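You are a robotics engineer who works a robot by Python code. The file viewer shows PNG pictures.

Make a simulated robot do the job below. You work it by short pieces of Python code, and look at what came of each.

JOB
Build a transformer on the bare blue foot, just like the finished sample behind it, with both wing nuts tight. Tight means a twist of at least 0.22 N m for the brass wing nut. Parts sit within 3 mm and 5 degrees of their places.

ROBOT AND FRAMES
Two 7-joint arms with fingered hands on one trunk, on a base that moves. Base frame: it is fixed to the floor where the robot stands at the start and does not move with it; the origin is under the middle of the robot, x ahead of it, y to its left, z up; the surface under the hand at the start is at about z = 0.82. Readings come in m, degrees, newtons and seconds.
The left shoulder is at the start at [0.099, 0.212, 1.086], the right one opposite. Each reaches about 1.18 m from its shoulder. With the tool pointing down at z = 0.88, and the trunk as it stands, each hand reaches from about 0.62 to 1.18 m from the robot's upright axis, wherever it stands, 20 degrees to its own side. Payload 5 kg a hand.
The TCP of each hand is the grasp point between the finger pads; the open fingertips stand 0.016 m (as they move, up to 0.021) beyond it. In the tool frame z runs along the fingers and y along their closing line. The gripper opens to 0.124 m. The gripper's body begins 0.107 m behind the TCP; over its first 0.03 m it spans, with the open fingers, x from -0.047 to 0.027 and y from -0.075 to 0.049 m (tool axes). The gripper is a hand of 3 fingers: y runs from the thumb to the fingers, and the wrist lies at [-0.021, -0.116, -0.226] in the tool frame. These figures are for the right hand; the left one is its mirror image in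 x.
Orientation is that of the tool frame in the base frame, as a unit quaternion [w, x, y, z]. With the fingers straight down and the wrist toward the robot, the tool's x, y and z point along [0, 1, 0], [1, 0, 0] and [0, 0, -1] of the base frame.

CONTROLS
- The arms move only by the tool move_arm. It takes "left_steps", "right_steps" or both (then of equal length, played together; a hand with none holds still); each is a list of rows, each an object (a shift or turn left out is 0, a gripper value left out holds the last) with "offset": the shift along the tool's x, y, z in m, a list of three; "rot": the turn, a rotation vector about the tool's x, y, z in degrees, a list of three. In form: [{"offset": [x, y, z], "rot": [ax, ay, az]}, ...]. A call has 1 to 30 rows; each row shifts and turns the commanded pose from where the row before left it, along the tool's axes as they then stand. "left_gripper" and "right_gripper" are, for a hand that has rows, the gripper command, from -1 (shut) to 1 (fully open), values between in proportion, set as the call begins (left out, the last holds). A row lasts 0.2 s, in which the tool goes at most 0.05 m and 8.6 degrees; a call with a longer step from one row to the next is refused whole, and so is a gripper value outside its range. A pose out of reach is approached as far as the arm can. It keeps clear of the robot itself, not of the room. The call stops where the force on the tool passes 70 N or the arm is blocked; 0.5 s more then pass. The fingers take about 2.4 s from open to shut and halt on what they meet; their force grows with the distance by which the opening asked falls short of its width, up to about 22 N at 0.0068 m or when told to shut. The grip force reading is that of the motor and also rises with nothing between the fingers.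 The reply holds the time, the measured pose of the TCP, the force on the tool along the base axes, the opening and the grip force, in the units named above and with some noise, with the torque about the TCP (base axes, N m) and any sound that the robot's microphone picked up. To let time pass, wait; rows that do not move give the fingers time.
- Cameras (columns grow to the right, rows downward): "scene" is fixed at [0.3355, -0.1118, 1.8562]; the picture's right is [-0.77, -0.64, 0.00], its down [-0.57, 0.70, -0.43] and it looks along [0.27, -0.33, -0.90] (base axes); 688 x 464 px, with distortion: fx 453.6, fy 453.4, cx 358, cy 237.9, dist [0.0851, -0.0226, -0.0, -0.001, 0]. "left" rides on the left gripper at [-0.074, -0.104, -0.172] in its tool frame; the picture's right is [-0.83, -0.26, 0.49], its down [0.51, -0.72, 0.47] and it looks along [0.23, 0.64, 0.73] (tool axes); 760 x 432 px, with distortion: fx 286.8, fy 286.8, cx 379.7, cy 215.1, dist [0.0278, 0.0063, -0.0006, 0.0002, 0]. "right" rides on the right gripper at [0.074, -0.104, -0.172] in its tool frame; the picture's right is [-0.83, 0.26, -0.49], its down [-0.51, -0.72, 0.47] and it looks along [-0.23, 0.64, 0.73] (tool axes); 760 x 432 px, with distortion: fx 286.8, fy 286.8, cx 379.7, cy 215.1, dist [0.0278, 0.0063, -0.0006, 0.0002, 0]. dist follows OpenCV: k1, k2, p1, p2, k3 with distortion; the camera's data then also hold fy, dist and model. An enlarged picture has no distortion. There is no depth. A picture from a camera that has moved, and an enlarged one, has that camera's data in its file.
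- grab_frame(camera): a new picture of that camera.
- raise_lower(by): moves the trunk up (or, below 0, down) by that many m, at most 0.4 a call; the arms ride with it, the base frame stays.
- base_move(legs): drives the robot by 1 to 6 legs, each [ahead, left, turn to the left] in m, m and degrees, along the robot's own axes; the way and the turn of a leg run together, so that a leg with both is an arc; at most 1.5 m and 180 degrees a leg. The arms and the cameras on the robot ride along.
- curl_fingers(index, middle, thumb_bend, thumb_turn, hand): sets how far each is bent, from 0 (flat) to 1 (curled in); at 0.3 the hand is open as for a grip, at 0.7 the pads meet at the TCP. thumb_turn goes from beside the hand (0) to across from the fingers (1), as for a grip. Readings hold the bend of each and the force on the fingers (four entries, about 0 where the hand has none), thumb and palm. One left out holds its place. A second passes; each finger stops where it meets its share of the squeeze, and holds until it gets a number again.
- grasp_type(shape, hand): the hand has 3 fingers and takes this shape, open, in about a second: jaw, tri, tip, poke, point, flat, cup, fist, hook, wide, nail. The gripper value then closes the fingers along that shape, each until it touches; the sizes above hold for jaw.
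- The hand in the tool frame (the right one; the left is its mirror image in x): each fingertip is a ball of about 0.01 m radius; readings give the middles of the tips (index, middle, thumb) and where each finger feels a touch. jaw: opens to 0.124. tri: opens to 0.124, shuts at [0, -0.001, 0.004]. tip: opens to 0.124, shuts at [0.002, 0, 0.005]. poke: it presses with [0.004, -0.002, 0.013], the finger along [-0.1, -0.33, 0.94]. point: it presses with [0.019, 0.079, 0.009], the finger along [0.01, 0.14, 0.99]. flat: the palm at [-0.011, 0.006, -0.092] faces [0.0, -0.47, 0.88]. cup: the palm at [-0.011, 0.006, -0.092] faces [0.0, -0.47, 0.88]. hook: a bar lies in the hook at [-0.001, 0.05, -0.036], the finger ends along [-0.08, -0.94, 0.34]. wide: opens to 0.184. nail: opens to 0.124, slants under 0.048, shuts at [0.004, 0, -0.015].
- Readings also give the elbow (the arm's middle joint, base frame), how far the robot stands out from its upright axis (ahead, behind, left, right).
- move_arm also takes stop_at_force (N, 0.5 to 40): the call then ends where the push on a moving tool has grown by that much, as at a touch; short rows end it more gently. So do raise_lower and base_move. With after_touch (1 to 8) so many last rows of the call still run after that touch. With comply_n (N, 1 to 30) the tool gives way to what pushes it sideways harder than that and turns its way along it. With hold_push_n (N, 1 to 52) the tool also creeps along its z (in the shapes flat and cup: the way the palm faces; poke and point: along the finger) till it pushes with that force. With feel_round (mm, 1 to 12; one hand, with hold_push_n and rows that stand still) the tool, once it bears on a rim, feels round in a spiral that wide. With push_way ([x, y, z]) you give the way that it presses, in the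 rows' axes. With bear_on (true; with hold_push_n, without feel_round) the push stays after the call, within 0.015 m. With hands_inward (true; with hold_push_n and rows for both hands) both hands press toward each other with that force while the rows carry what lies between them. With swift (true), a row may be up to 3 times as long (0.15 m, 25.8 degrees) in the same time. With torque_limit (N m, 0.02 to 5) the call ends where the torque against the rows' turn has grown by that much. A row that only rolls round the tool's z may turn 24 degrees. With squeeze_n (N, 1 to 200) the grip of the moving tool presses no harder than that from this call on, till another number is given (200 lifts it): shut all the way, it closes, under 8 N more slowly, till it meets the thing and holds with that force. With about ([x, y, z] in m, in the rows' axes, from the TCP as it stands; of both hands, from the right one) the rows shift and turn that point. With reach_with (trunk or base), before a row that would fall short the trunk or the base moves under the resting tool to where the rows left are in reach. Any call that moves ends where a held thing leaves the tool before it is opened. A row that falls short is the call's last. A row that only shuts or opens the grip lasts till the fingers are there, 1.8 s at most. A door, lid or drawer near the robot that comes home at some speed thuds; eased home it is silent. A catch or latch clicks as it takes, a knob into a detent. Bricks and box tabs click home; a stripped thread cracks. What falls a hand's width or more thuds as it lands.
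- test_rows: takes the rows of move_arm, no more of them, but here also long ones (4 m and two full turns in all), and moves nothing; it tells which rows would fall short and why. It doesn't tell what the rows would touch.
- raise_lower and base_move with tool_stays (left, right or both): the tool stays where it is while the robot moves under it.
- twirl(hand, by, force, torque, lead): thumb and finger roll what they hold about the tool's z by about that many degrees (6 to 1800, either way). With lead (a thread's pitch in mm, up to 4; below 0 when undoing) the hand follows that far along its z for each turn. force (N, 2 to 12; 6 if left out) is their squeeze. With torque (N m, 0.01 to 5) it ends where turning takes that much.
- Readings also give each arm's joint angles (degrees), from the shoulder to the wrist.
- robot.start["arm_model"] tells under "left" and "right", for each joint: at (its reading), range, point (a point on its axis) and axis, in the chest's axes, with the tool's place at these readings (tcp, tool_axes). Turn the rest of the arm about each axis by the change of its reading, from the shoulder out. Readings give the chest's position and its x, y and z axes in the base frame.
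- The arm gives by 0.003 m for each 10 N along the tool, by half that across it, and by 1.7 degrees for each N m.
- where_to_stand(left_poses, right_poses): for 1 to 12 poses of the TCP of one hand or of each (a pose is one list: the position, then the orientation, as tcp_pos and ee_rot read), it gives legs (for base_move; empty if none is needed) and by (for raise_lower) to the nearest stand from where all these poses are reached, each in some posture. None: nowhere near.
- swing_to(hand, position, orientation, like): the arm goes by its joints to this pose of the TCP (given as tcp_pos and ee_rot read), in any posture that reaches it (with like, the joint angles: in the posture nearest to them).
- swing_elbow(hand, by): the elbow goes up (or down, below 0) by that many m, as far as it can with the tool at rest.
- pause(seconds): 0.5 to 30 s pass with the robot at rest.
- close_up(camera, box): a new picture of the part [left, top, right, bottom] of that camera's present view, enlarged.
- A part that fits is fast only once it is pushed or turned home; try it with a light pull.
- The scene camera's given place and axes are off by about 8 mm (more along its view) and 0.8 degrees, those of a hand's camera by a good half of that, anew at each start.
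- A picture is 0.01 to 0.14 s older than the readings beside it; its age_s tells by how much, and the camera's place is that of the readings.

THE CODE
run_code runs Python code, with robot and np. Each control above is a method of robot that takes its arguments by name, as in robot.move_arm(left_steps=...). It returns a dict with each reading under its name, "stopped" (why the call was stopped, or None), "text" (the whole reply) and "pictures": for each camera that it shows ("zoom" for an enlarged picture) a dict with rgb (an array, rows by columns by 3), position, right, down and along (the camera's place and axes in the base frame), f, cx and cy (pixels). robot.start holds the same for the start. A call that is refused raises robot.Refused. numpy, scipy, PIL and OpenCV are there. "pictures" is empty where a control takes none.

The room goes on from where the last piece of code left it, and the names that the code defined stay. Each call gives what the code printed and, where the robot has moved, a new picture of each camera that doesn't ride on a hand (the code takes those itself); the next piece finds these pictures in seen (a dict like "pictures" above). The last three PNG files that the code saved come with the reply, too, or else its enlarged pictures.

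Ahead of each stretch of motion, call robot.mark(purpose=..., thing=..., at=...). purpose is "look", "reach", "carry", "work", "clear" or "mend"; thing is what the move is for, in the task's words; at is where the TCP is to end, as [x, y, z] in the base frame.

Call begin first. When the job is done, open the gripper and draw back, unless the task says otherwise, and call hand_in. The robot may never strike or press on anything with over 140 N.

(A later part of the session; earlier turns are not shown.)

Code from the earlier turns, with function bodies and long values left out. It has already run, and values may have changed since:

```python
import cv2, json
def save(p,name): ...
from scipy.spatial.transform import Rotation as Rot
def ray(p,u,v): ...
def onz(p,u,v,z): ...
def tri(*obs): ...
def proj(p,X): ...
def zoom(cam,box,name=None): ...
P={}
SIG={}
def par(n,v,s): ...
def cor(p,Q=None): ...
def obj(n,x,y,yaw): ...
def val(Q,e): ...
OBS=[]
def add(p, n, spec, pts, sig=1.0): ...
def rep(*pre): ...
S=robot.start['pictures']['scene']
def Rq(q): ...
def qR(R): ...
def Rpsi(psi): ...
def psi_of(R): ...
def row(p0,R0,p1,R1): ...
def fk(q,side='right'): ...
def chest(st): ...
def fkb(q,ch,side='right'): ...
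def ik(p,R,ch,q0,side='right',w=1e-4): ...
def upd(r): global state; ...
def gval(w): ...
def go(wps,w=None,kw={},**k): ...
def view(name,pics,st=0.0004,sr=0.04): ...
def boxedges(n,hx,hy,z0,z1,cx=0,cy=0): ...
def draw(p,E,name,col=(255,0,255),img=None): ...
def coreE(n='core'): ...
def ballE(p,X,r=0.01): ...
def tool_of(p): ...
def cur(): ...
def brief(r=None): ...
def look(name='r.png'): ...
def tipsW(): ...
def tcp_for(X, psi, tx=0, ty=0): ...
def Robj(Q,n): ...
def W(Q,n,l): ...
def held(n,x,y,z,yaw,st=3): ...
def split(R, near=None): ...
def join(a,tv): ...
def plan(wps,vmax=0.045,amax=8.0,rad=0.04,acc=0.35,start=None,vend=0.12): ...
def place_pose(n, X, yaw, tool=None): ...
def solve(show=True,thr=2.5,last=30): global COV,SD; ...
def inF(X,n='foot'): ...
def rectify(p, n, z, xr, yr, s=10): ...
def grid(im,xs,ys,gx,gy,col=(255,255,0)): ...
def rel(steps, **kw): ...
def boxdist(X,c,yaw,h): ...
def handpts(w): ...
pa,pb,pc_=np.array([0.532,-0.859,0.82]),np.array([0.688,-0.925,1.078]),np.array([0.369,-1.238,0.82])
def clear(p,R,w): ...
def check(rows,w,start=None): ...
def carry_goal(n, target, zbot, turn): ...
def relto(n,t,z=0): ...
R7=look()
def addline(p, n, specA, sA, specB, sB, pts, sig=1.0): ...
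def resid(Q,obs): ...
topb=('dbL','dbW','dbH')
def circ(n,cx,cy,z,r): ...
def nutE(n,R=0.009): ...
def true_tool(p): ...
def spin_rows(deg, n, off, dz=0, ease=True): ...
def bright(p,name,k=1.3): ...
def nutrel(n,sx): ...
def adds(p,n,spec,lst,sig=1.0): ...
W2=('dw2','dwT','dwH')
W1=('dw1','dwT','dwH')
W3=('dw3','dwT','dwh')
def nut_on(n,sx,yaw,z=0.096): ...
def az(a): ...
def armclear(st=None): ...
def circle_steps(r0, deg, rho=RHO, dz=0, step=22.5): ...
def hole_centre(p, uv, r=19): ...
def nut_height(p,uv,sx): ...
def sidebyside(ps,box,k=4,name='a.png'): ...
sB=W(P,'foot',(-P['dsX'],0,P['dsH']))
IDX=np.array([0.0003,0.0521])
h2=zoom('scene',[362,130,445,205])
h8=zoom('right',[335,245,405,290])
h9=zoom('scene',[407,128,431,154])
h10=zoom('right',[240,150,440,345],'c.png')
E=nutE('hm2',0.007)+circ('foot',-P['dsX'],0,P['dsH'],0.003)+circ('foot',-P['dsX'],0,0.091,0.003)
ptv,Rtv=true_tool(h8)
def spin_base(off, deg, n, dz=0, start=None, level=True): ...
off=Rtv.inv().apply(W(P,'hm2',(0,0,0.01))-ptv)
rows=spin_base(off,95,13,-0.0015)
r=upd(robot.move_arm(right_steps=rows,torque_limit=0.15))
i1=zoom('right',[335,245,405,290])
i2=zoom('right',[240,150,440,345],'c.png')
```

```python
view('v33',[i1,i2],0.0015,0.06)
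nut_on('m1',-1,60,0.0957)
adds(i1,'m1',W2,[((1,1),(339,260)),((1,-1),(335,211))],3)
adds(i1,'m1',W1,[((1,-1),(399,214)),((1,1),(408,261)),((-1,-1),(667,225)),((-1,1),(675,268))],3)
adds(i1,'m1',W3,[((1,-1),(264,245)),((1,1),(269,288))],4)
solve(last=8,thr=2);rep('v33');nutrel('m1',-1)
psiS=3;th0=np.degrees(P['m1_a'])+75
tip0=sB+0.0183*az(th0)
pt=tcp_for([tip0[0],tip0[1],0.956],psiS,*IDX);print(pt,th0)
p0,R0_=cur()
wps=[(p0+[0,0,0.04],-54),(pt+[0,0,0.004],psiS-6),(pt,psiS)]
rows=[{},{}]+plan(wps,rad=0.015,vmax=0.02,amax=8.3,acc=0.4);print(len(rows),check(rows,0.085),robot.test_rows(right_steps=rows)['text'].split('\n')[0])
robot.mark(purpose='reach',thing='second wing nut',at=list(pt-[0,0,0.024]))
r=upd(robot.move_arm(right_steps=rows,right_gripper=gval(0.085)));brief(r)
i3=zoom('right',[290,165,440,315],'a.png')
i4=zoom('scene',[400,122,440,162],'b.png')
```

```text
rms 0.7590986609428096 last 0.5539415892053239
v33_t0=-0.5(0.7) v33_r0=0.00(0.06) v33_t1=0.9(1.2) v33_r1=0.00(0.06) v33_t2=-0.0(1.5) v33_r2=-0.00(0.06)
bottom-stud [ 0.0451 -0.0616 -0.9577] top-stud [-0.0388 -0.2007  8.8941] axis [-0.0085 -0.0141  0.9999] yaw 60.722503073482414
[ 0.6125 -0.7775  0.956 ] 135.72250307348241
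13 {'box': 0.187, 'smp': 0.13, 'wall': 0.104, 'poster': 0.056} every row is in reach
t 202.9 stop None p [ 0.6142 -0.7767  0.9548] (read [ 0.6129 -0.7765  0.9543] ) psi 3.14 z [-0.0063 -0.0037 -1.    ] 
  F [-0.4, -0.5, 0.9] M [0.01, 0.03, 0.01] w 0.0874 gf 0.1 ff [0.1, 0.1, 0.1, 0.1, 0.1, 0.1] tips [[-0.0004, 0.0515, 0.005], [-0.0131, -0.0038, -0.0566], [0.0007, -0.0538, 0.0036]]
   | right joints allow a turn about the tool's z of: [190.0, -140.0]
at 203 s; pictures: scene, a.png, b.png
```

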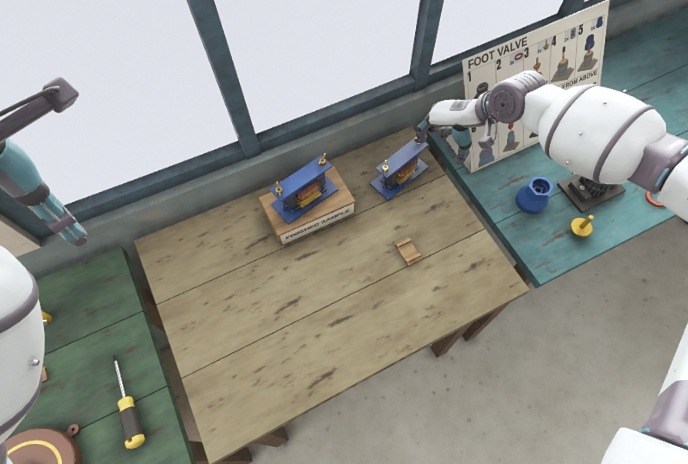

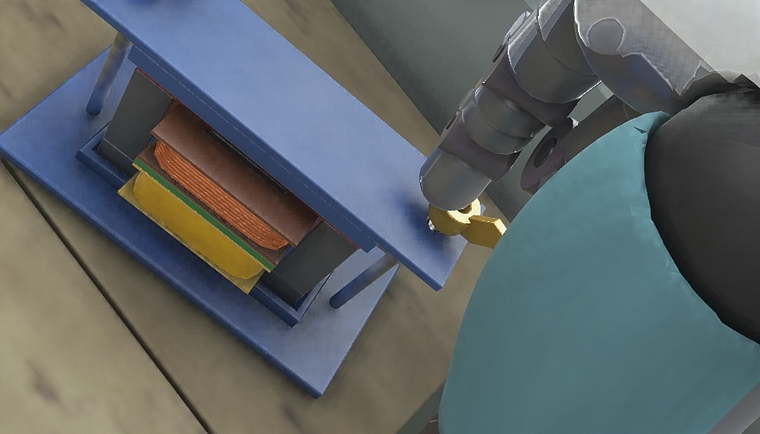

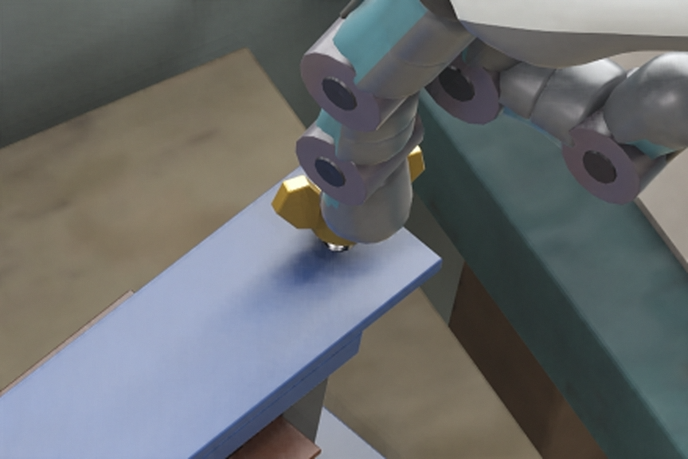

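```python
OBS[:]=[o for o in OBS if o['n']!='m1']
view('v34',[i3],0.0015,0.06)
add(i3,'foot',('dfL','dfW','dfT'),[(321,394)])
add(i3,'foot',('dpL','dpW','dpH'),[(80,151),(297,321)],1.5)
add(i3,'Bf',topb,[(442,286)])
add(i4,'Bf',topb,[(441,259)],1.5)
nut_on('m2',-1,61,0.0957)
adds(i4,'m2',W2,[((1,1),(284,182))],2.5)
adds(i4,'m2',W3,[((1,1),(273,209))],2.5)
solve(last=8,thr=2);rep('v34');nutrel('m2',-1)
sB=W(P,'foot',(-P['dsX'],0,P['dsH']))+[0,-0.0003,0]
ptv,Rtv=true_tool(i3)
T=ptv+Rtv.apply([0.0,0.052,0.0051]);r0=T-sB;print('tip-stud',r0*1000)
draw(i3,nutE('m2',0.007)+ballE(i3,T,0.0093),'a.png');draw(i4,nutE('m2',0.007)+ballE(i4,T,0.0093),'b.png');
armclear()
```

```text
rms 0.7594037158434765 last 0.5445390496742648
v34_t0=-2.0(0.6) v34_r0=0.01(0.06) v34_t1=0.2(0.5) v34_r1=0.01(0.06) v34_t2=0.1(0.9) v34_r2=-0.01(0.06)
bottom-stud [-0.0006  0.027  -0.6704] top-stud [ 0.2917 -0.0062  9.1717] axis [ 0.0297 -0.0034  0.9996] yaw 56.90003107644697
tip-stud [-13.5223  13.7854  31.2441]
elbow [ 0.0857 -0.69    1.2887] wrist [ 0.5002 -0.8026  1.1802] arm axis to poster 0.2440861773437108 fk tcp [ 0.6126 -0.7753  0.9537]
at 203 s; pictures: a.png, b.png
```

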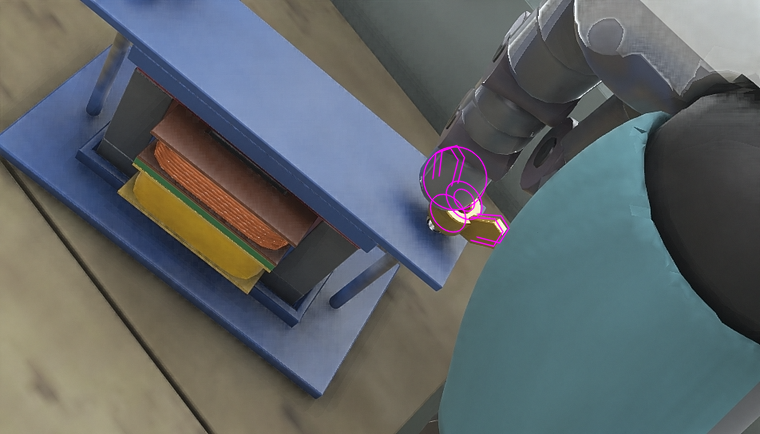

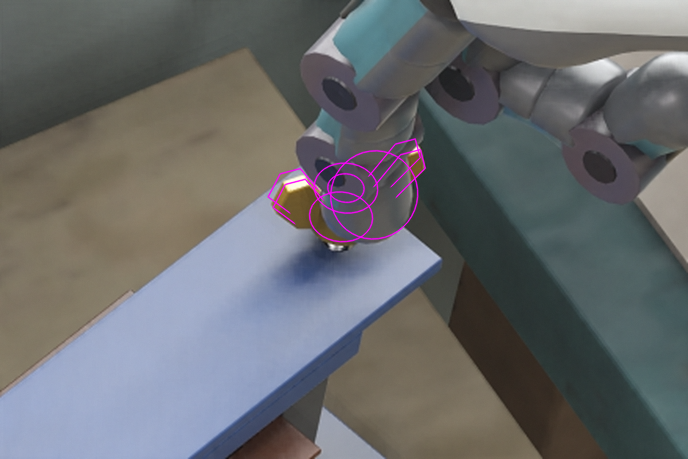

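```python
OBS[:]=[o for o in OBS if o['n']!='m2']
r0=np.array([-0.0130,0.0143,0])
st,rend=circle_steps(r0,936,0.0186,-0.0012,step=36)
robot.mark(purpose='work',thing='second wing nut',at=list(cur()[0]+rend-r0-[0,0,0.023]))
pB0=cur()[0]-r0
r=rel([(0,0,-0.0054)]*4+st,stop_at_force=6);print(rend,np.degrees(np.arctan2(rend[1],rend[0])),(cur()[0]-pB0)*1000)
i5=zoom('right',[290,165,440,315],'a.png')
i6=zoom('scene',[400,122,440,162],'b.png')
```

```text
t 216.3 stop None p [ 0.6287 -0.8092  0.9299] (read [ 0.6272 -0.8097  0.9293] ) psi 3.06 z [-0.0085 -0.0021 -1.    ] 
  F [2.0, 1.0, 0.0] M [0.01, -0.02, -0.01] w 0.0846 gf 0.0 ff [2.0, 0.0, 0.0, 0.0, 0.0, 0.1] tips [[-0.0002, 0.0536, 0.0053], [-0.0131, -0.0038, -0.0566], [0.0007, -0.0538, 0.0036]]
   | right_touch: [[0.0032, 0.0456, 0.0044], -, -]
   | right joints allow a turn about the tool's z of: [190.0, -70.0]
[ 0.002  -0.0185  0.    ] -83.72631099390627 [  1.5277 -18.2704 -24.847 ]
at 216 s; pictures: scene, a.png, b.png
```

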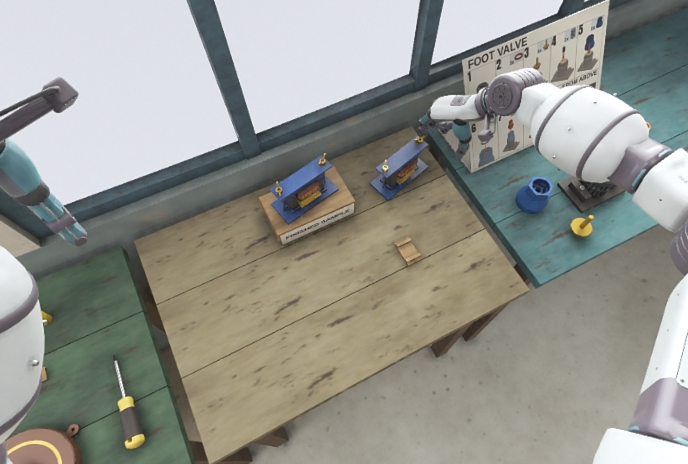

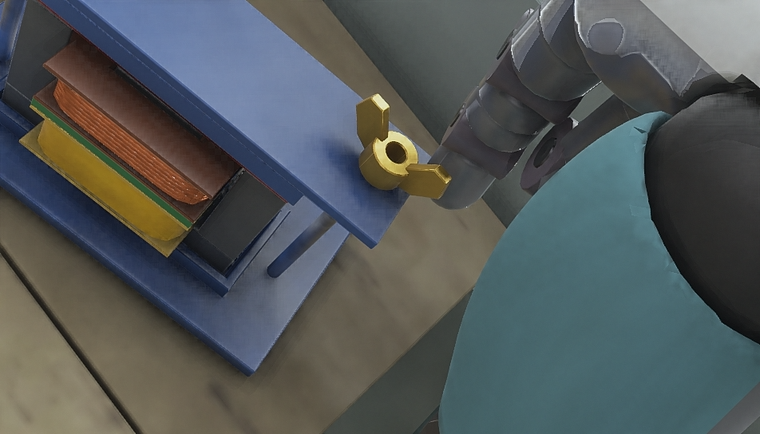

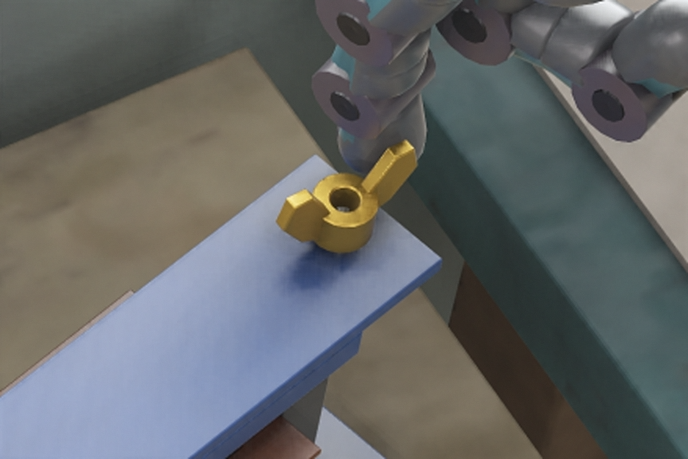

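```python
c_,ax=hole_centre(i6,(345,199),18);print(c_,ax,nut_height(i6,c_,-1))
c_,ax=hole_centre(h9,(364,193),28);print('start',c_,ax,nut_height(h9,c_,-1))
c_,ax=hole_centre(h2,(231,228),10);print('nut1',c_,ax,nut_height(h2,c_,1))
view('v35',[i5],0.0015,0.06)
add(i5,'foot',('dfL','dfW','dfT'),[(255,371)])
add(i5,'foot',('dpL','dpW','dpH'),[(228,290)],1.5)
add(i5,'Bf',topb,[(377,244)])
nut_on('m3',-1,64,0.0932)
add(i5,'m3',(0,0,'dnH'),[(396,152)]);add(i6,'m3',(0,0,'dnH'),[(345,199)])
add(i5,'m3',W3,[(357,106),(451,178)],2);add(i6,'m3',W3,[(277,222),(417,163)],3)
solve(last=9,thr=2);rep('v35');nutrel('m3',-1)
print([inF(W(P,'Bf',(x,0,P['dbH']))) for x in (0.062,-0.062)],P['dsH'])
ptv,Rtv=true_tool(i5);T=ptv+Rtv.apply([0.0,0.0528,0.0051]);print('tip-stud',(T-sB)*1000)
draw(i5,nutE('m3',0.007)+ballE(i5,T,0.0093),'a.png');draw(i6,nutE('m3',0.007)+ballE(i6,T,0.0093),'b.png');
```

```text
[344.2645 199.5221] (24.1851749420166, 31.820255279541016) (np.float64(93.95), np.float64(0.2))
start [363.2951 194.0905] (34.49608612060547, 45.6311149597168) (np.float64(96.75), np.float64(1.0))
nut1 [231.6898 228.6388] (16.84674644470215, 18.396514892578125) (np.float64(91.3), np.float64(0.4))
rms 0.7983282573371531 last 2.405646078360008
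 off right m3 ('dw3', 'dwT', 'dwh') [451. 178.] [-4.8196  8.2135]
 off scene m3 ('dw3', 'dwT', 'dwh') [277. 222.] [0.5523 2.04  ]
v35_t0=-0.6(0.7) v35_r0=0.01(0.06) v35_t1=0.4(0.5) v35_r1=0.00(0.06) v35_t2=1.3(0.9) v35_r2=-0.01(0.06)
bottom-stud [-0.2027 -0.3126 -4.3739] top-stud [-0.1483 -0.0867  5.4647] axis [0.0055 0.023  0.9997] yaw 65.74631815341252
[array([62.1327,  0.3273, 90.7318]), array([-61.8664,   0.6779,  91.0583])] 0.09853192281149817
tip-stud [  3.2148 -18.6254   7.4368]
at 216 s; pictures: a.png, b.png
```

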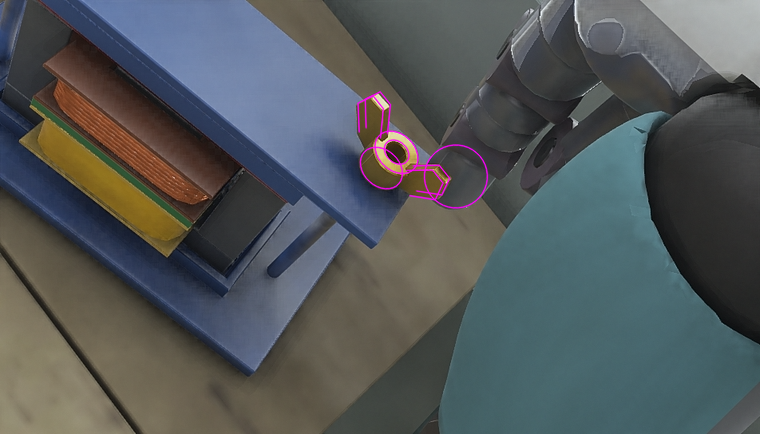

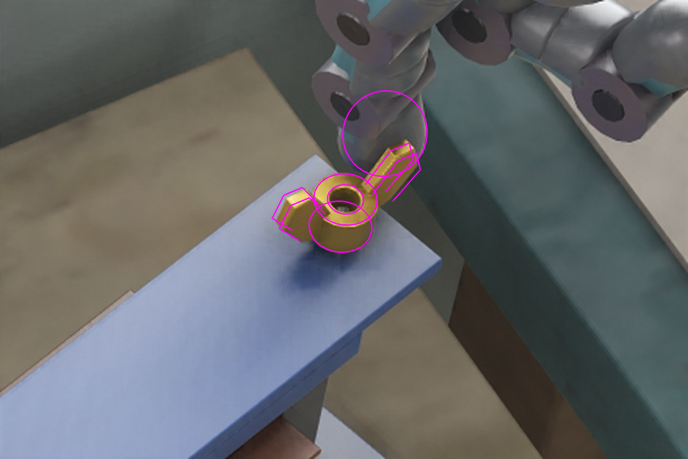

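```python
OBS[:]=[o for o in OBS if not(o['n']=='m3' and o['spec']==W3)]
r0=np.array([0.0027,-0.0188,0])
st,rend=circle_steps(r0,648,0.0186,-0.0003,step=36)
st2,rend=circle_steps(rend,120,0.0182,0,step=10)
pB0=cur()[0]-r0
r=rel(st+st2,stop_at_force=6.5);print(rend,np.degrees(np.arctan2(rend[1],rend[0])),(cur()[0]-pB0)*1000)
i7=zoom('right',[290,165,440,315],'a.png')
i8=zoom('scene',[400,122,440,162],'b.png')
i9=zoom('scene',[362,130,445,205]);draw(i9,boxedges('Bf',P['dbL'],P['dbW'],P['dbH']-P['dbT'],P['dbH']),'c.png');
```

```text
t 227.5 stop None p [ 0.6146 -0.8056  0.9304] (read [ 0.6135 -0.805   0.9312] ) psi 2.90 z [-0.0076 -0.0026 -1.    ] 
  F [1.9, -2.2, 0.5] M [0.01, -0.02, -0.07] w 0.0869 gf 0.1 ff [2.3, 0.0, 0.0, 0.1, 0.1, 0.0] tips [[0.0001, 0.0518, 0.005], [-0.0131, -0.0038, -0.0566], [0.0007, -0.0538, 0.0036]]
   | right_touch: [[0.008, 0.0499, 0.0006], -, -]
   | right joints allow a turn about the tool's z of: [200.0, -80.0]
[-0.0117 -0.014   0.    ] -129.82723512244544 [-11.4268 -15.178    0.4343]
at 228 s; pictures: scene, a.png, b.png, c.png
```

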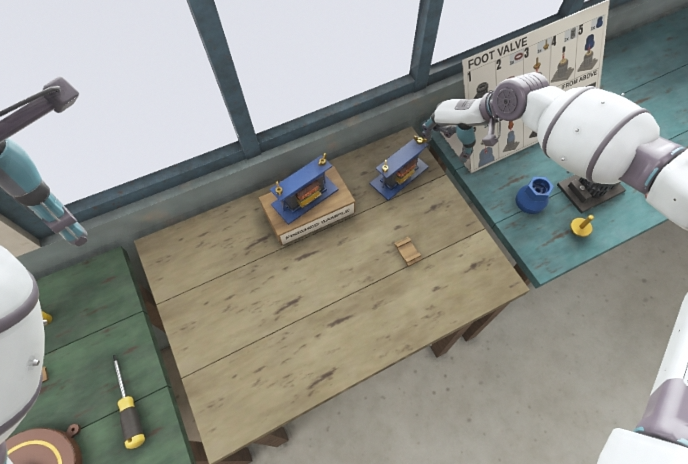

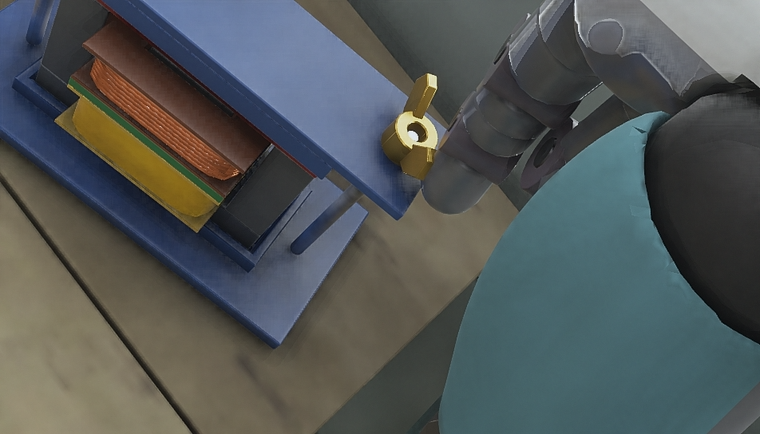

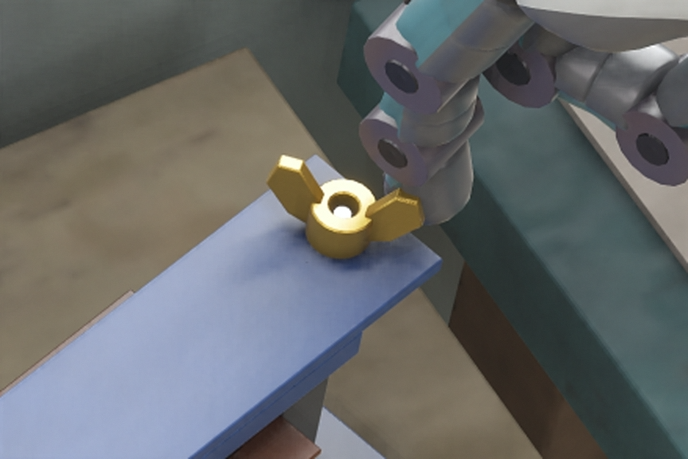

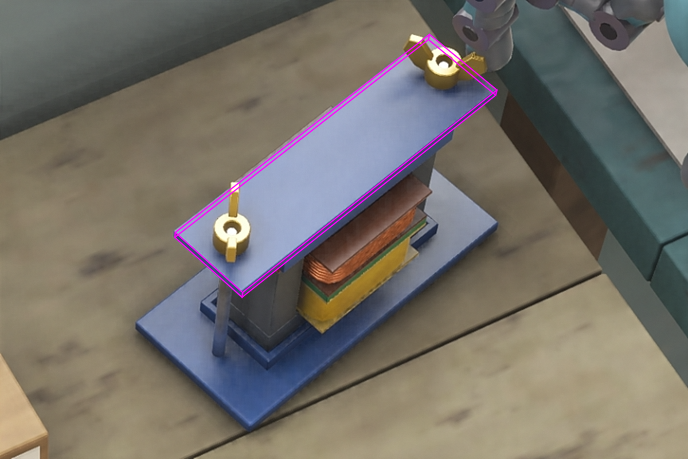

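```python
c_,ax=hole_centre(i8,(343,204),18);print(c_,ax,nut_height(i8,c_,-1))
st,rend3=circle_steps(rend,200,0.0180,-0.0005,step=8)
r=rel(st,stop_at_force=6);d=(cur()[0]-pB0);print(d*1000,np.degrees(np.arctan2(d[1],d[0])))
i10=zoom('right',[290,165,440,315],'a.png')
i11=zoom('scene',[400,122,440,162],'b.png')
i12=zoom('scene',[362,130,445,205]);draw(i12,boxedges('Bf',P['dbL'],P['dbW'],P['dbH']-P['dbT'],P['dbH']),'c.png');
```

```text
[342.7889 205.8331] (28.301305770874023, 32.36886978149414) (np.float64(91.65), np.float64(0.1))
t 231.9 stop stopped in row 19 (right hand): the force on the tool changed by as much as was asked; the commanded pose now lies on the row's line, as far along as the tool got p [ 0.6216 -0.7724  0.9294] (read [ 0.6223 -0.7725  0.9299] ) psi 3.08 z [-0.0131 -0.0025 -0.9999] 
  F [-5.0, 0.0, -0.2] M [-0.01, 0.09, 0.07] w 0.0841 gf 0.1 ff [4.2, 0.1, 0.1, 0.1, 0.0, 0.0] tips [[-0.0001, 0.0522, 0.0052], [-0.0131, -0.0038, -0.0566], [0.0007, -0.0538, 0.0036]]
   | right_touch: [[-0.0063, 0.062, 0.0037], -, -]
   | right joints allow a turn about the tool's z of: [190.0, -100.0]
   | stopped in row 19 (right hand): the force on the tool changed by as much as was asked; the commanded pose now lies on the row's line, as far along as the tool got
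[-4.4701 18.0715 -0.5662] 103.89362674852786
at 232 s; pictures: scene, a.png, b.png, c.png
```

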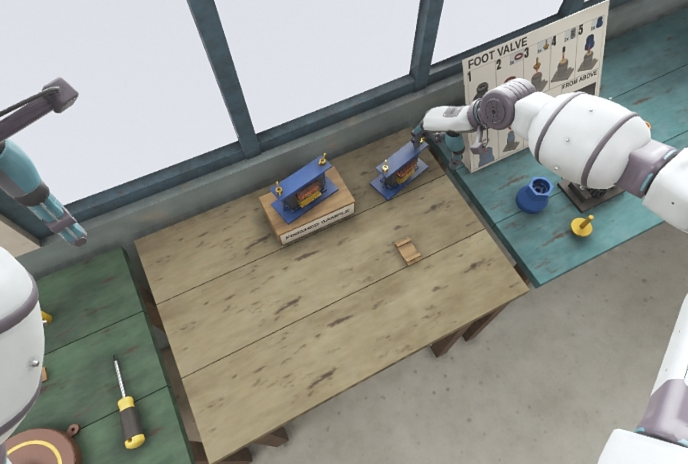

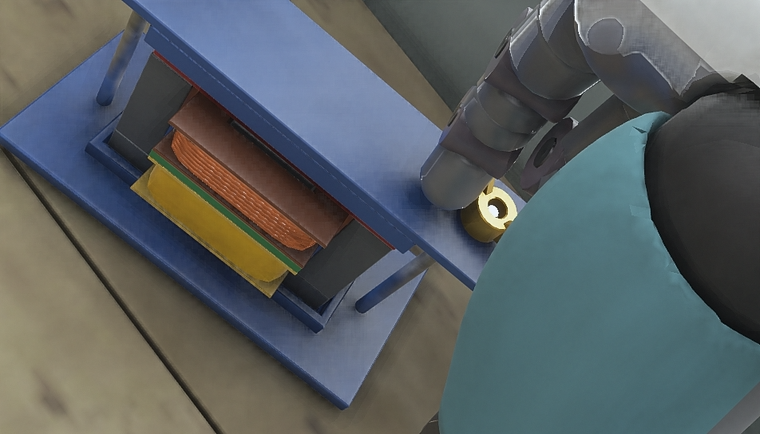

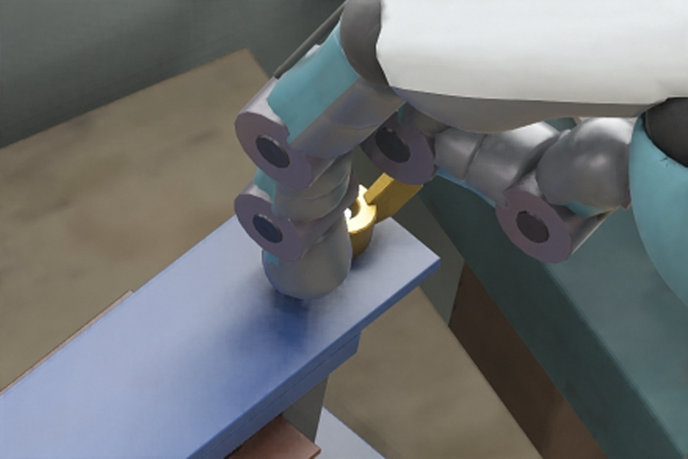

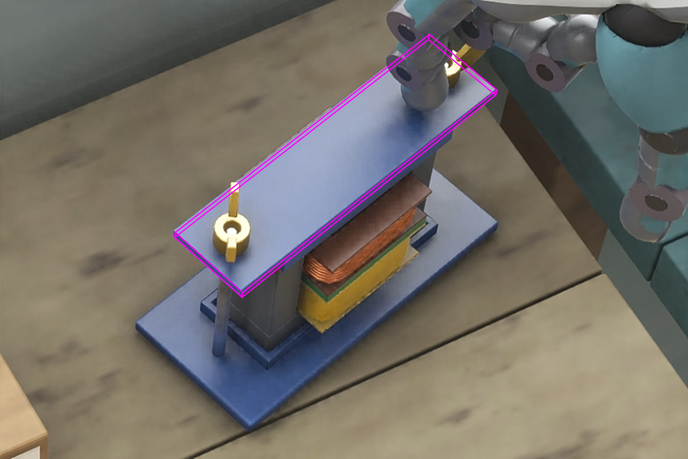

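```python
rn=np.array([-0.0042,0.0178,0])
st,rend4=circle_steps(rn,32,0.0180,0,step=6.5)
r=rel(st+[(0,0,0)]*2,stop_at_force=4.5);d=(cur()[0]-pB0);print(d*1000,np.degrees(np.arctan2(d[1],d[0])))
i13=zoom('right',[290,165,440,315],'a.png')
i14=zoom('scene',[400,122,440,162],'b.png')
i15=zoom('scene',[362,130,445,205]);draw(i15,boxedges('Bf',P['dbL'],P['dbW'],P['dbH']-P['dbT'],P['dbH'])+boxedges('foot',P['dfL'],P['dfW'],0,P['dfT']),'c.png');
```

```text
t 233.8 stop None p [ 0.6338 -0.7714  0.9293] (read [ 0.6334 -0.772   0.9298] ) psi 3.39 z [-0.0093 -0.0013 -1.    ] 
  F [-3.3, 2.5, 0.8] M [0.01, 0.02, 0.11] w 0.0862 gf 0.0 ff [3.7, 0.0, 0.0, 0.0, 0.0, 0.0] tips [[-0.0002, 0.0527, 0.0051], [-0.0131, -0.0038, -0.0566], [0.0007, -0.0538, 0.0036]]
   | right_mean force: [-3.81, 2.14, 0.64]
   | right_touch: [[-0.0079, 0.0577, 0.0056], -, -]
   | right joints allow a turn about the tool's z of: [200.0, -100.0]
[ 7.7436 19.0699 -0.6529] 67.89966661157426
at 234 s; pictures: scene, a.png, b.png, c.png
```

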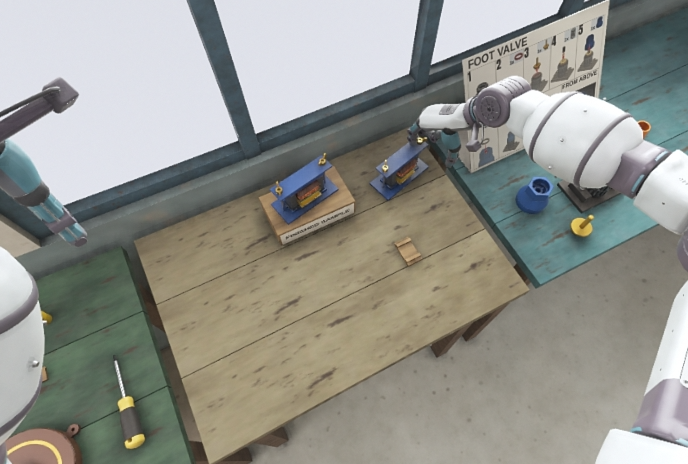

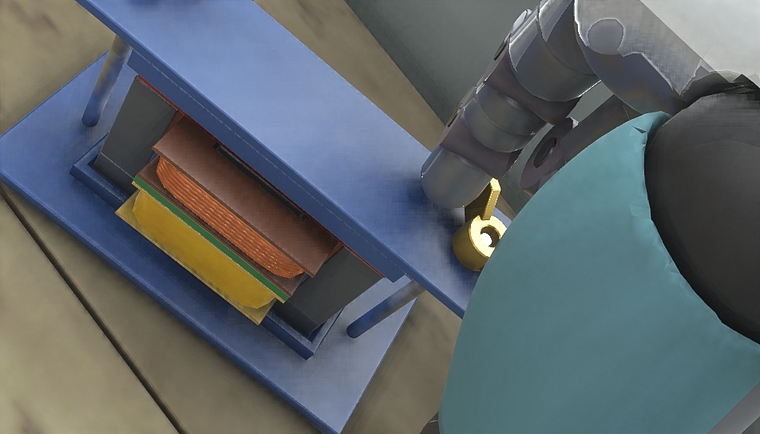

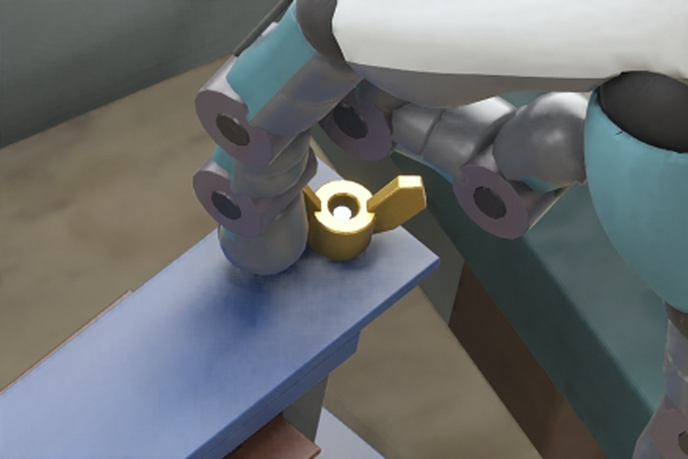

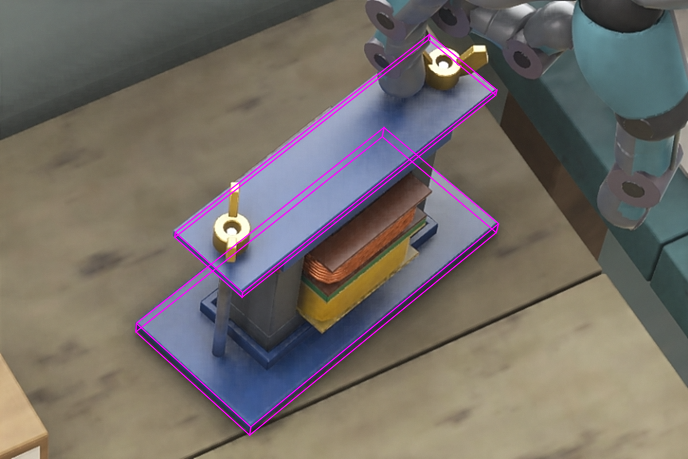

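```python
def shift(pa_,pb_,c,h=14):
    a=cv2.cvtColor(pa_['rgb'],cv2.COLOR_RGB2GRAY).astype(np.float32);b=cv2.cvtColor(pb_['rgb'],cv2.COLOR_RGB2GRAY).astype(np.float32)
    def g(x):
        x=cv2.GaussianBlur(x,(0,0),1.0);return np.hypot(cv2.Sobel(x,cv2.CV_32F,1,0),cv2.Sobel(x,cv2.CV_32F,0,1))
    a,b=g(a),g(b);x,y=c;m=10
    res=cv2.matchTemplate(b[y-h-m:y+h+m,x-h-m:x+h+m],a[y-h:y+h,x-h:x+h],cv2.TM_CCOEFF_NORMED);j,i=np.unravel_index(res.argmax(),res.shape)
    sp=lambda l,c_,r:0.5*(l-r)/(l-2*c_+r)
    return np.round([i-m+sp(*res[j,i-1:i+2]),j-m+sp(*res[j-1:j+2,i]),res.max()],2)
for nm,c in (('near corner',(241,290)),('near left',(180,234)),('far corner',(492,89)),('foot',(251,425))):
    print(nm,[shift(h2,p,c,8) for p in (i9,i12,i15)])
q=proj(cor(h2),np.array([W(P,'Bf',(0.075,0.02,0.011)),W(P,'Bf',(0.075,0.02,0.012))]));print('px per mm up',q[1]-q[0])
c_,ax=hole_centre(i14,(342,207),18);print(c_,ax,nut_height(i14,c_,-1))
```

```text
near corner [array([-0.38,  0.72,  0.96]), array([-0.48, -0.16,  0.96]), array([-0.69, -0.15,  0.98])]
near left [array([-0.  ,  0.86,  0.99]), array([-0.49,  0.33,  0.96]), array([-0.76, -0.13,  0.99])]
far corner [array([-0.06,  0.86,  0.94]), array([-0.87,  0.53,  0.96]), array([-1.46,  0.47,  0.93])]
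foot [array([-0.07, -0.06,  0.99]), array([-0.02, -0.02,  0.97]), array([-0.1 , -0.05,  0.98])]
px per mm up [ 0.16   -1.3685]
[342.8281 207.8961] (31.000335693359375, 33.43838119506836) (np.float64(91.0), np.float64(0.5))
at 234 s; pictures: none, as the robot has not moved
```

```python
rn=np.array([0.0066,0.0180,0])
st,rend5=circle_steps(rn,55,0.0182,0,step=7)
r=rel(st+[(0,0,0)]*2,stop_at_force=6);d=(cur()[0]-pB0);print(d*1000,np.degrees(np.arctan2(d[1],d[0])))
i16=zoom('right',[290,165,440,315],'a.png')
i17=zoom('scene',[400,122,440,162],'b.png')
i18=zoom('scene',[362,130,445,205],'c.png')
for nm,c in (('near corner',(241,290)),('near left',(180,234)),('far corner',(492,89)),('foot',(251,425))):
    print(nm,[shift(h2,p,c,8) for p in (i15,i18)])
```

```text
t 236.4 stop None p [ 0.646  -0.7863  0.9292] (read [ 0.6459 -0.7866  0.9295] ) psi 3.23 z [-0.0088 -0.0014 -1.    ] 
  F [0.3, -0.4, 0.7] M [0.0, -0.04, 0.01] w 0.0893 gf 0.0 ff [0.4, 0.0, 0.0, 0.1, 0.0, 0.0] tips [[-0.0026, 0.0586, 0.004], [-0.0131, -0.0038, -0.0566], [0.0007, -0.0538, 0.0036]]
   | right_mean force: [-2.66, 4.46, 0.47]
   | right_touch: [[-0.0026, 0.05, 0.006], -, -]
   | right joints allow a turn about the tool's z of: [190.0, -80.0]
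[19.9472  4.154  -0.6884] 11.76366317849664
near corner [array([-0.69, -0.15,  0.98]), array([-0.5 , -0.24,  0.95])]
near left [array([-0.76, -0.13,  0.99]), array([-0.71, -0.18,  0.98])]
far corner [array([-1.46,  0.47,  0.93]), array([-1.74,  0.04,  0.98])]
foot [array([-0.1 , -0.05,  0.98]), array([-0.07, -0.08,  0.99])]
at 236 s; pictures: scene, a.png, b.png, c.png
```

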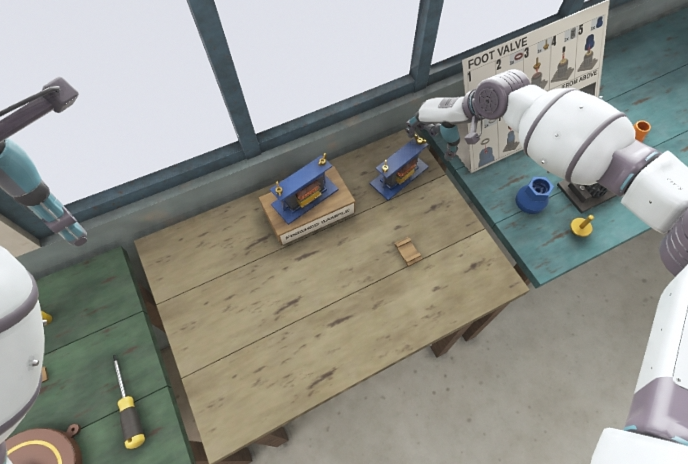

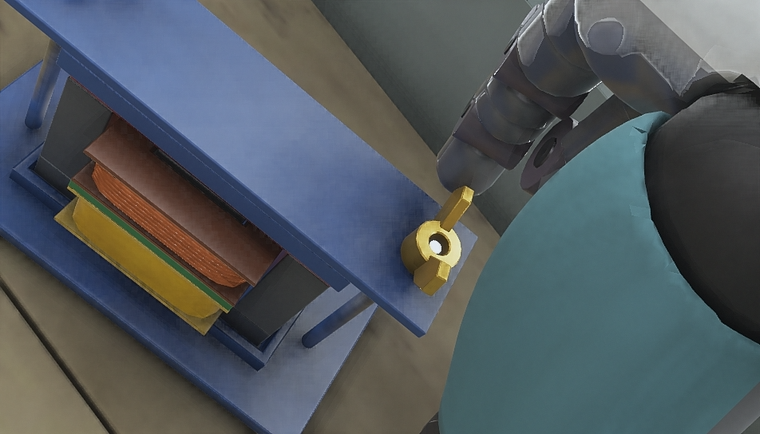

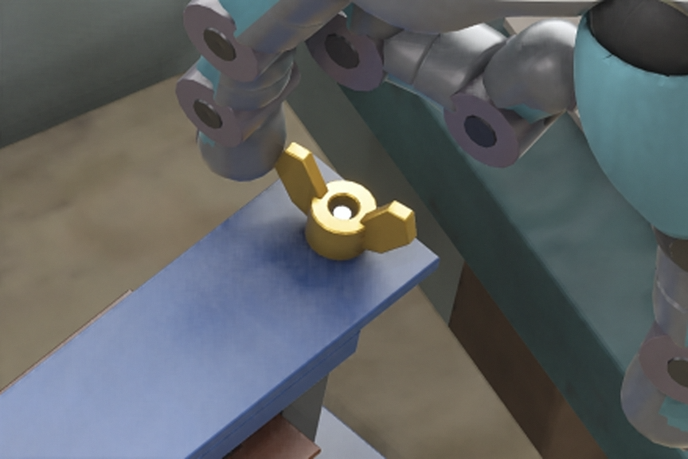

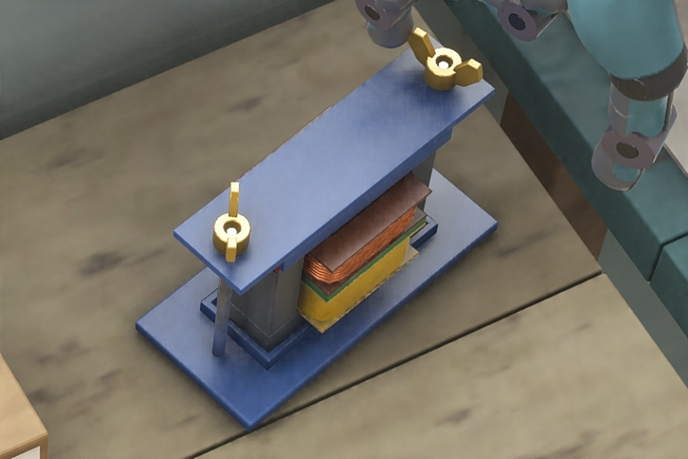

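```python
view('v36',[i16],0.0015,0.06)
add(i16,'foot',('dpL','dpW','dpH'),[(264,364)],1.5)
add(i16,'Bf',topb,[(426,333),(478,238)],2)
nut_on('m4',-1,3,0.0908)
add(i16,'m4',(0,0,'dnH'),[(438,243)]);add(i17,'m4',(0,0,'dnH'),[(343,207)])
adds(i16,'m4',W2,[((1,1),(466,186)),((1,-1),(474,192))],2)
adds(i17,'m4',W2,[((1,1),(285,149)),((1,-1),(295,142)),((-1,1),(403,216)),((-1,-1),(414,209))],2)
solve(last=11,thr=2);rep('v36');nutrel('m4',-1)
print('poster corner',tri((cor(S),461,57),(cor(R7),745,68)),pb)
p0,R0_=cur();wa=np.degrees(P['m4_a'])
for ps in (wa+42,wa+50):
    pt=tcp_for([sB[0],sB[1],0.9285],ps,0.001,-0.0005)
    rows=[row(p0,R0_,p0+[0,0,0.03],R0_),row(p0+[0,0,0.03],R0_,pt+[0,0,0.03],Rpsi(ps)),dict(offset=[0,0,0.03])]+spin_rows(160,12,[0.001,-0.0005])
    print(ps,robot.test_rows(right_steps=rows)['text'].split('\n')[0][:150],check(rows[3:],0.03,start=(pt,Rpsi(ps))))
```

```text
rms 0.7552260918680143 last 0.47205964826931024
v36_t0=-0.3(0.7) v36_r0=0.00(0.06) v36_t1=0.1(0.5) v36_r1=0.00(0.06) v36_t2=0.8(1.0) v36_r2=-0.00(0.06)
bottom-stud [-0.161   0.0017 -7.9669] top-stud [ 0.1543 -0.5818  1.8541] axis [ 0.032  -0.0593  0.9977] yaw 2.036018537207786
poster corner (array([ 0.6827, -0.92  ,  1.0842]), [3.1, 3.1]) [ 0.688 -0.925  1.078]
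44.03601853720779 every row is in reach {'box': 0.18, 'smp': 0.125, 'wall': 0.072, 'poster': 0.049}
52.03601853720779 every row is in reach {'box': 0.178, 'smp': 0.124, 'wall': 0.087, 'poster': 0.04}
at 236 s; pictures: scene
```

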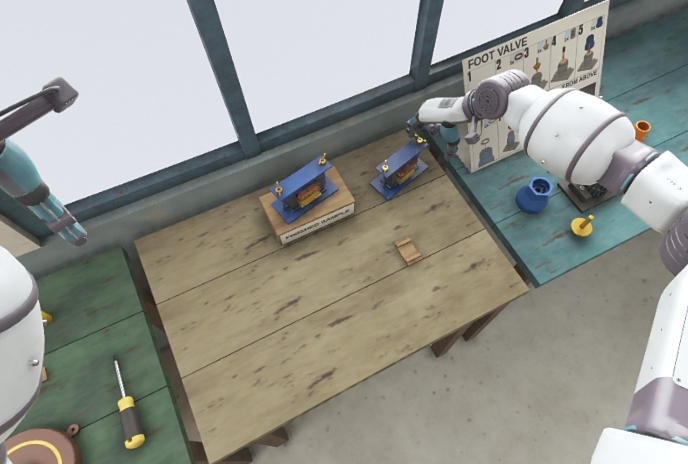

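```python
for k in ('m4_r0','m4_r1'): SIG[k]=np.radians(0.5)
solve(last=11,thr=1.5);nutrel('m4',-1);draw(i17,nutE('m4',0.007),'c.png')
ps=np.degrees(P['m4_a'])+47
pt=tcp_for([sB[0],sB[1],0.947],ps,0.0015,-0.0005);print(pt)
robot.mark(purpose='reach',thing='second wing nut',at=list(pt-[0,0,0.0185]))
r=upd(robot.grasp_type(shape='tip',hand='right'));brief(r)
p0,R0_=cur()
wps=[(p0+[0.003,0,0.03],6),(pt+[0,0,0.012],ps-3),(pt,ps)]
r=go(wps,rad=0.015,vmax=0.012,amax=6,acc=0.5,w=0.027)
j1=zoom('right',[320,225,430,335],'a.png')
j2=zoom('scene',[400,122,440,162],'b.png')
```

```text
rms 0.7584709398699699 last 0.7304355968750085
 off scene m4 ('dw2', 'dwT', 'dwH') [403. 216.] [0.8353 2.0601]
bottom-stud [-0.0731 -0.2745 -7.3707] top-stud [-0.0355 -0.3279  2.4584] axis [ 0.0038 -0.0054  1.    ] yaw 2.428866151974235
[ 0.6791 -0.788   0.947 ]
t 237.3 stop None p [ 0.6456 -0.7861  0.9302] (read [ 0.6437 -0.7853  0.9299] ) psi 3.04 z [-0.0096 -0.0026 -1.    ] 
  F [0.3, 0.8, -0.6] M [0.01, -0.03, -0.02] w 0.1097 gf 0.0 ff [0.1, 0.0, 0.0, 0.0, 0.0, 0.0] tips [[-0.0003, 0.0703, 0.0029], [-0.0131, -0.0038, -0.0566], [0.0, -0.0722, 0.0019]]
12 rows
t 241.3 stop None p [ 0.6782 -0.7871  0.9474] (read [ 0.6776 -0.788   0.9462] ) psi 49.67 z [ 0.0076  0.0016 -1.    ] 
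  F [0.6, 0.6, 0.5] M [0.03, -0.02, 0.0] w 0.0276 gf 0.1 ff [0.1, 0.0, 0.1, 0.0, 0.1, 0.0] tips [[0.0017, 0.0227, 0.0049], [-0.0131, -0.0038, -0.0566], [0.0006, -0.024, 0.0032]]
   | right joints allow a turn about the tool's z of: [220.0, -20.0]
at 241 s; pictures: scene, c.png, a.png, b.png
```

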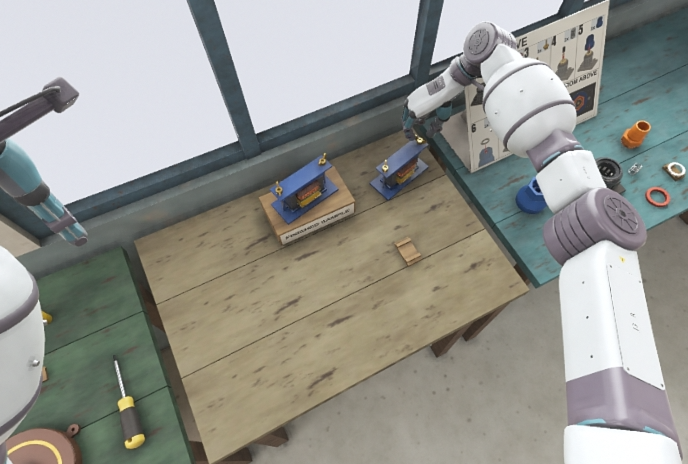

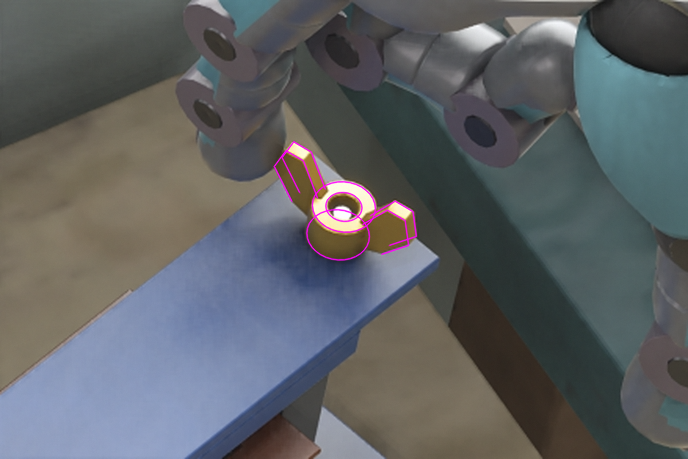

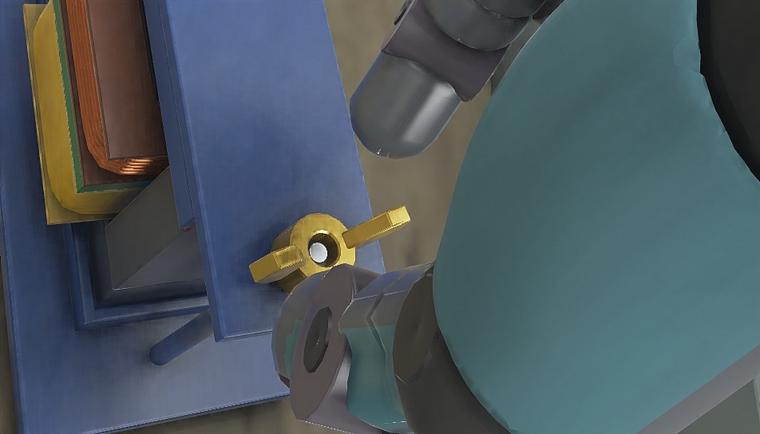

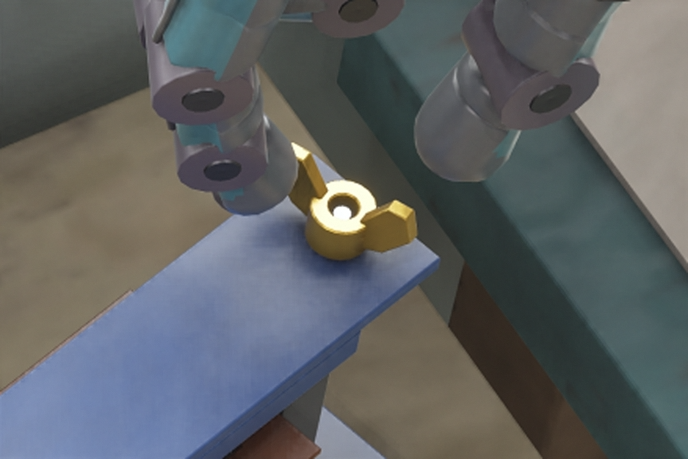

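```python
view('v37',[j1],0.0015,0.06)
add(j1,'m4',(0,0,'dnH'),[(323,250)],1.5)
add(j1,'foot',('dpL','dpW','dpH'),[(87,323)],1.5)
add(j1,'Bf',topb,[(223,336)],2)
adds(j1,'m4',W2,[((1,1),(405,206)),((1,-1),(411,220))],2)
solve(last=5,thr=1.5);rep('v37')
ptv,Rtv=true_tool(j1)
Ti=ptv+Rtv.apply([0.0017,0.0230,0.0049]);Tt=ptv+Rtv.apply([0.0006,-0.0243,0.0032]);mid=(Ti+Tt)/2
sBn=W(P,'m4',(0,0,0));print('mid-nut bottom',(mid-sBn)*1000,ptv)
draw(j1,nutE('m4',0.007)+ballE(j1,Ti,0.0093)+ballE(j1,Tt,0.0098),'a.png');draw(j2,nutE('m4',0.007)+ballE(j2,Ti,0.0093)+ballE(j2,Tt,0.0098),'b.png');
```

```text
rms 0.7589960353943662 last 0.7454837950866232
 off right foot ('dpL', 'dpW', 'dpH') [ 87. 323.] [-1.4561 -0.4849]
v37_t0=-1.2(0.7) v37_r0=0.01(0.06) v37_t1=0.0(0.4) v37_r1=0.02(0.06) v37_t2=0.9(1.0) v37_r2=-0.00(0.06)
mid-nut bottom [-1.88    0.4391 33.4083] [ 0.677  -0.787   0.9483]
at 241 s; pictures: a.png, b.png
```

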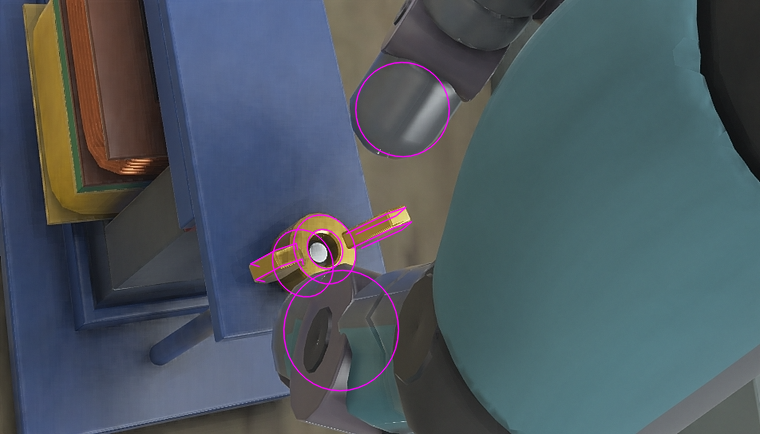

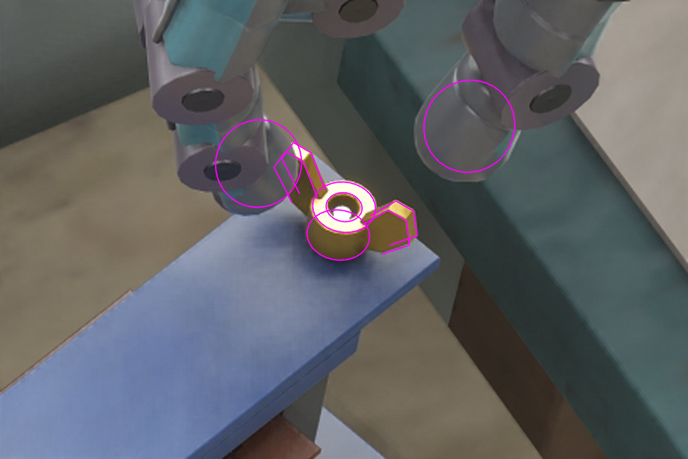

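```python
r=rel([(0.0012,-0.0008,-0.004),(0,0,-0.005),(0,0,-0.005),(0,0,-0.003),(0,0,-0.002),(0,0,-0.0015),(0,0,-0.0015),(0,0,-0.0015),(0,0,0.001)],stop_at_force=2.5,after_touch=1)
r=upd(robot.move_arm(right_steps=[{}]*4,right_gripper=gval(0.0095),squeeze_n=20));brief(r)
j3=zoom('right',[320,215,430,325],'a.png')
j4=zoom('scene',[400,122,440,162],'b.png')
```

```text
t 243.9 stop None p [ 0.6806 -0.7885  0.9289] (read [ 0.6799 -0.7878  0.9291] ) psi 49.58 z [ 0.0056  0.0035 -1.    ] 
  F [0.8, 0.1, 0.6] M [0.02, 0.0, 0.01] w 0.024 gf 0.1 ff [0.1, 0.1, 0.0, 0.1, 0.0, 0.1] tips [[0.0013, 0.0236, 0.0062], [-0.0131, -0.0038, -0.0566], [0.0006, -0.024, 0.0032]]
   | right joints allow a turn about the tool's z of: [220.0, -10.0]
   | a touch in row 7; it went on from row 9
t 246.2 stop None p [ 0.6794 -0.7877  0.9322] (read [ 0.6788 -0.7884  0.9321] ) psi 49.61 z [ 0.0061  0.0026 -1.    ] 
  F [0.7, -1.9, 4.9] M [0.01, -0.04, 0.06] w 0.0121 gf 7.9 ff [4.3, 0.1, 0.0, 0.0, 5.9, 0.0] tips [[0.0044, 0.0077, 0.002], [-0.0125, -0.0034, -0.0696], [-0.0021, -0.0092, 0.0012]]
   | right_mean force: [0.38, -0.78, 2.06]
   | right_touch: [[0.002, 0.005, 0.0084], -, [0.0026, -0.0057, 0.005]]
   | right joints allow a turn about the tool's z of: [220.0, -10.0]
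at 246 s; pictures: scene, a.png, b.png
```

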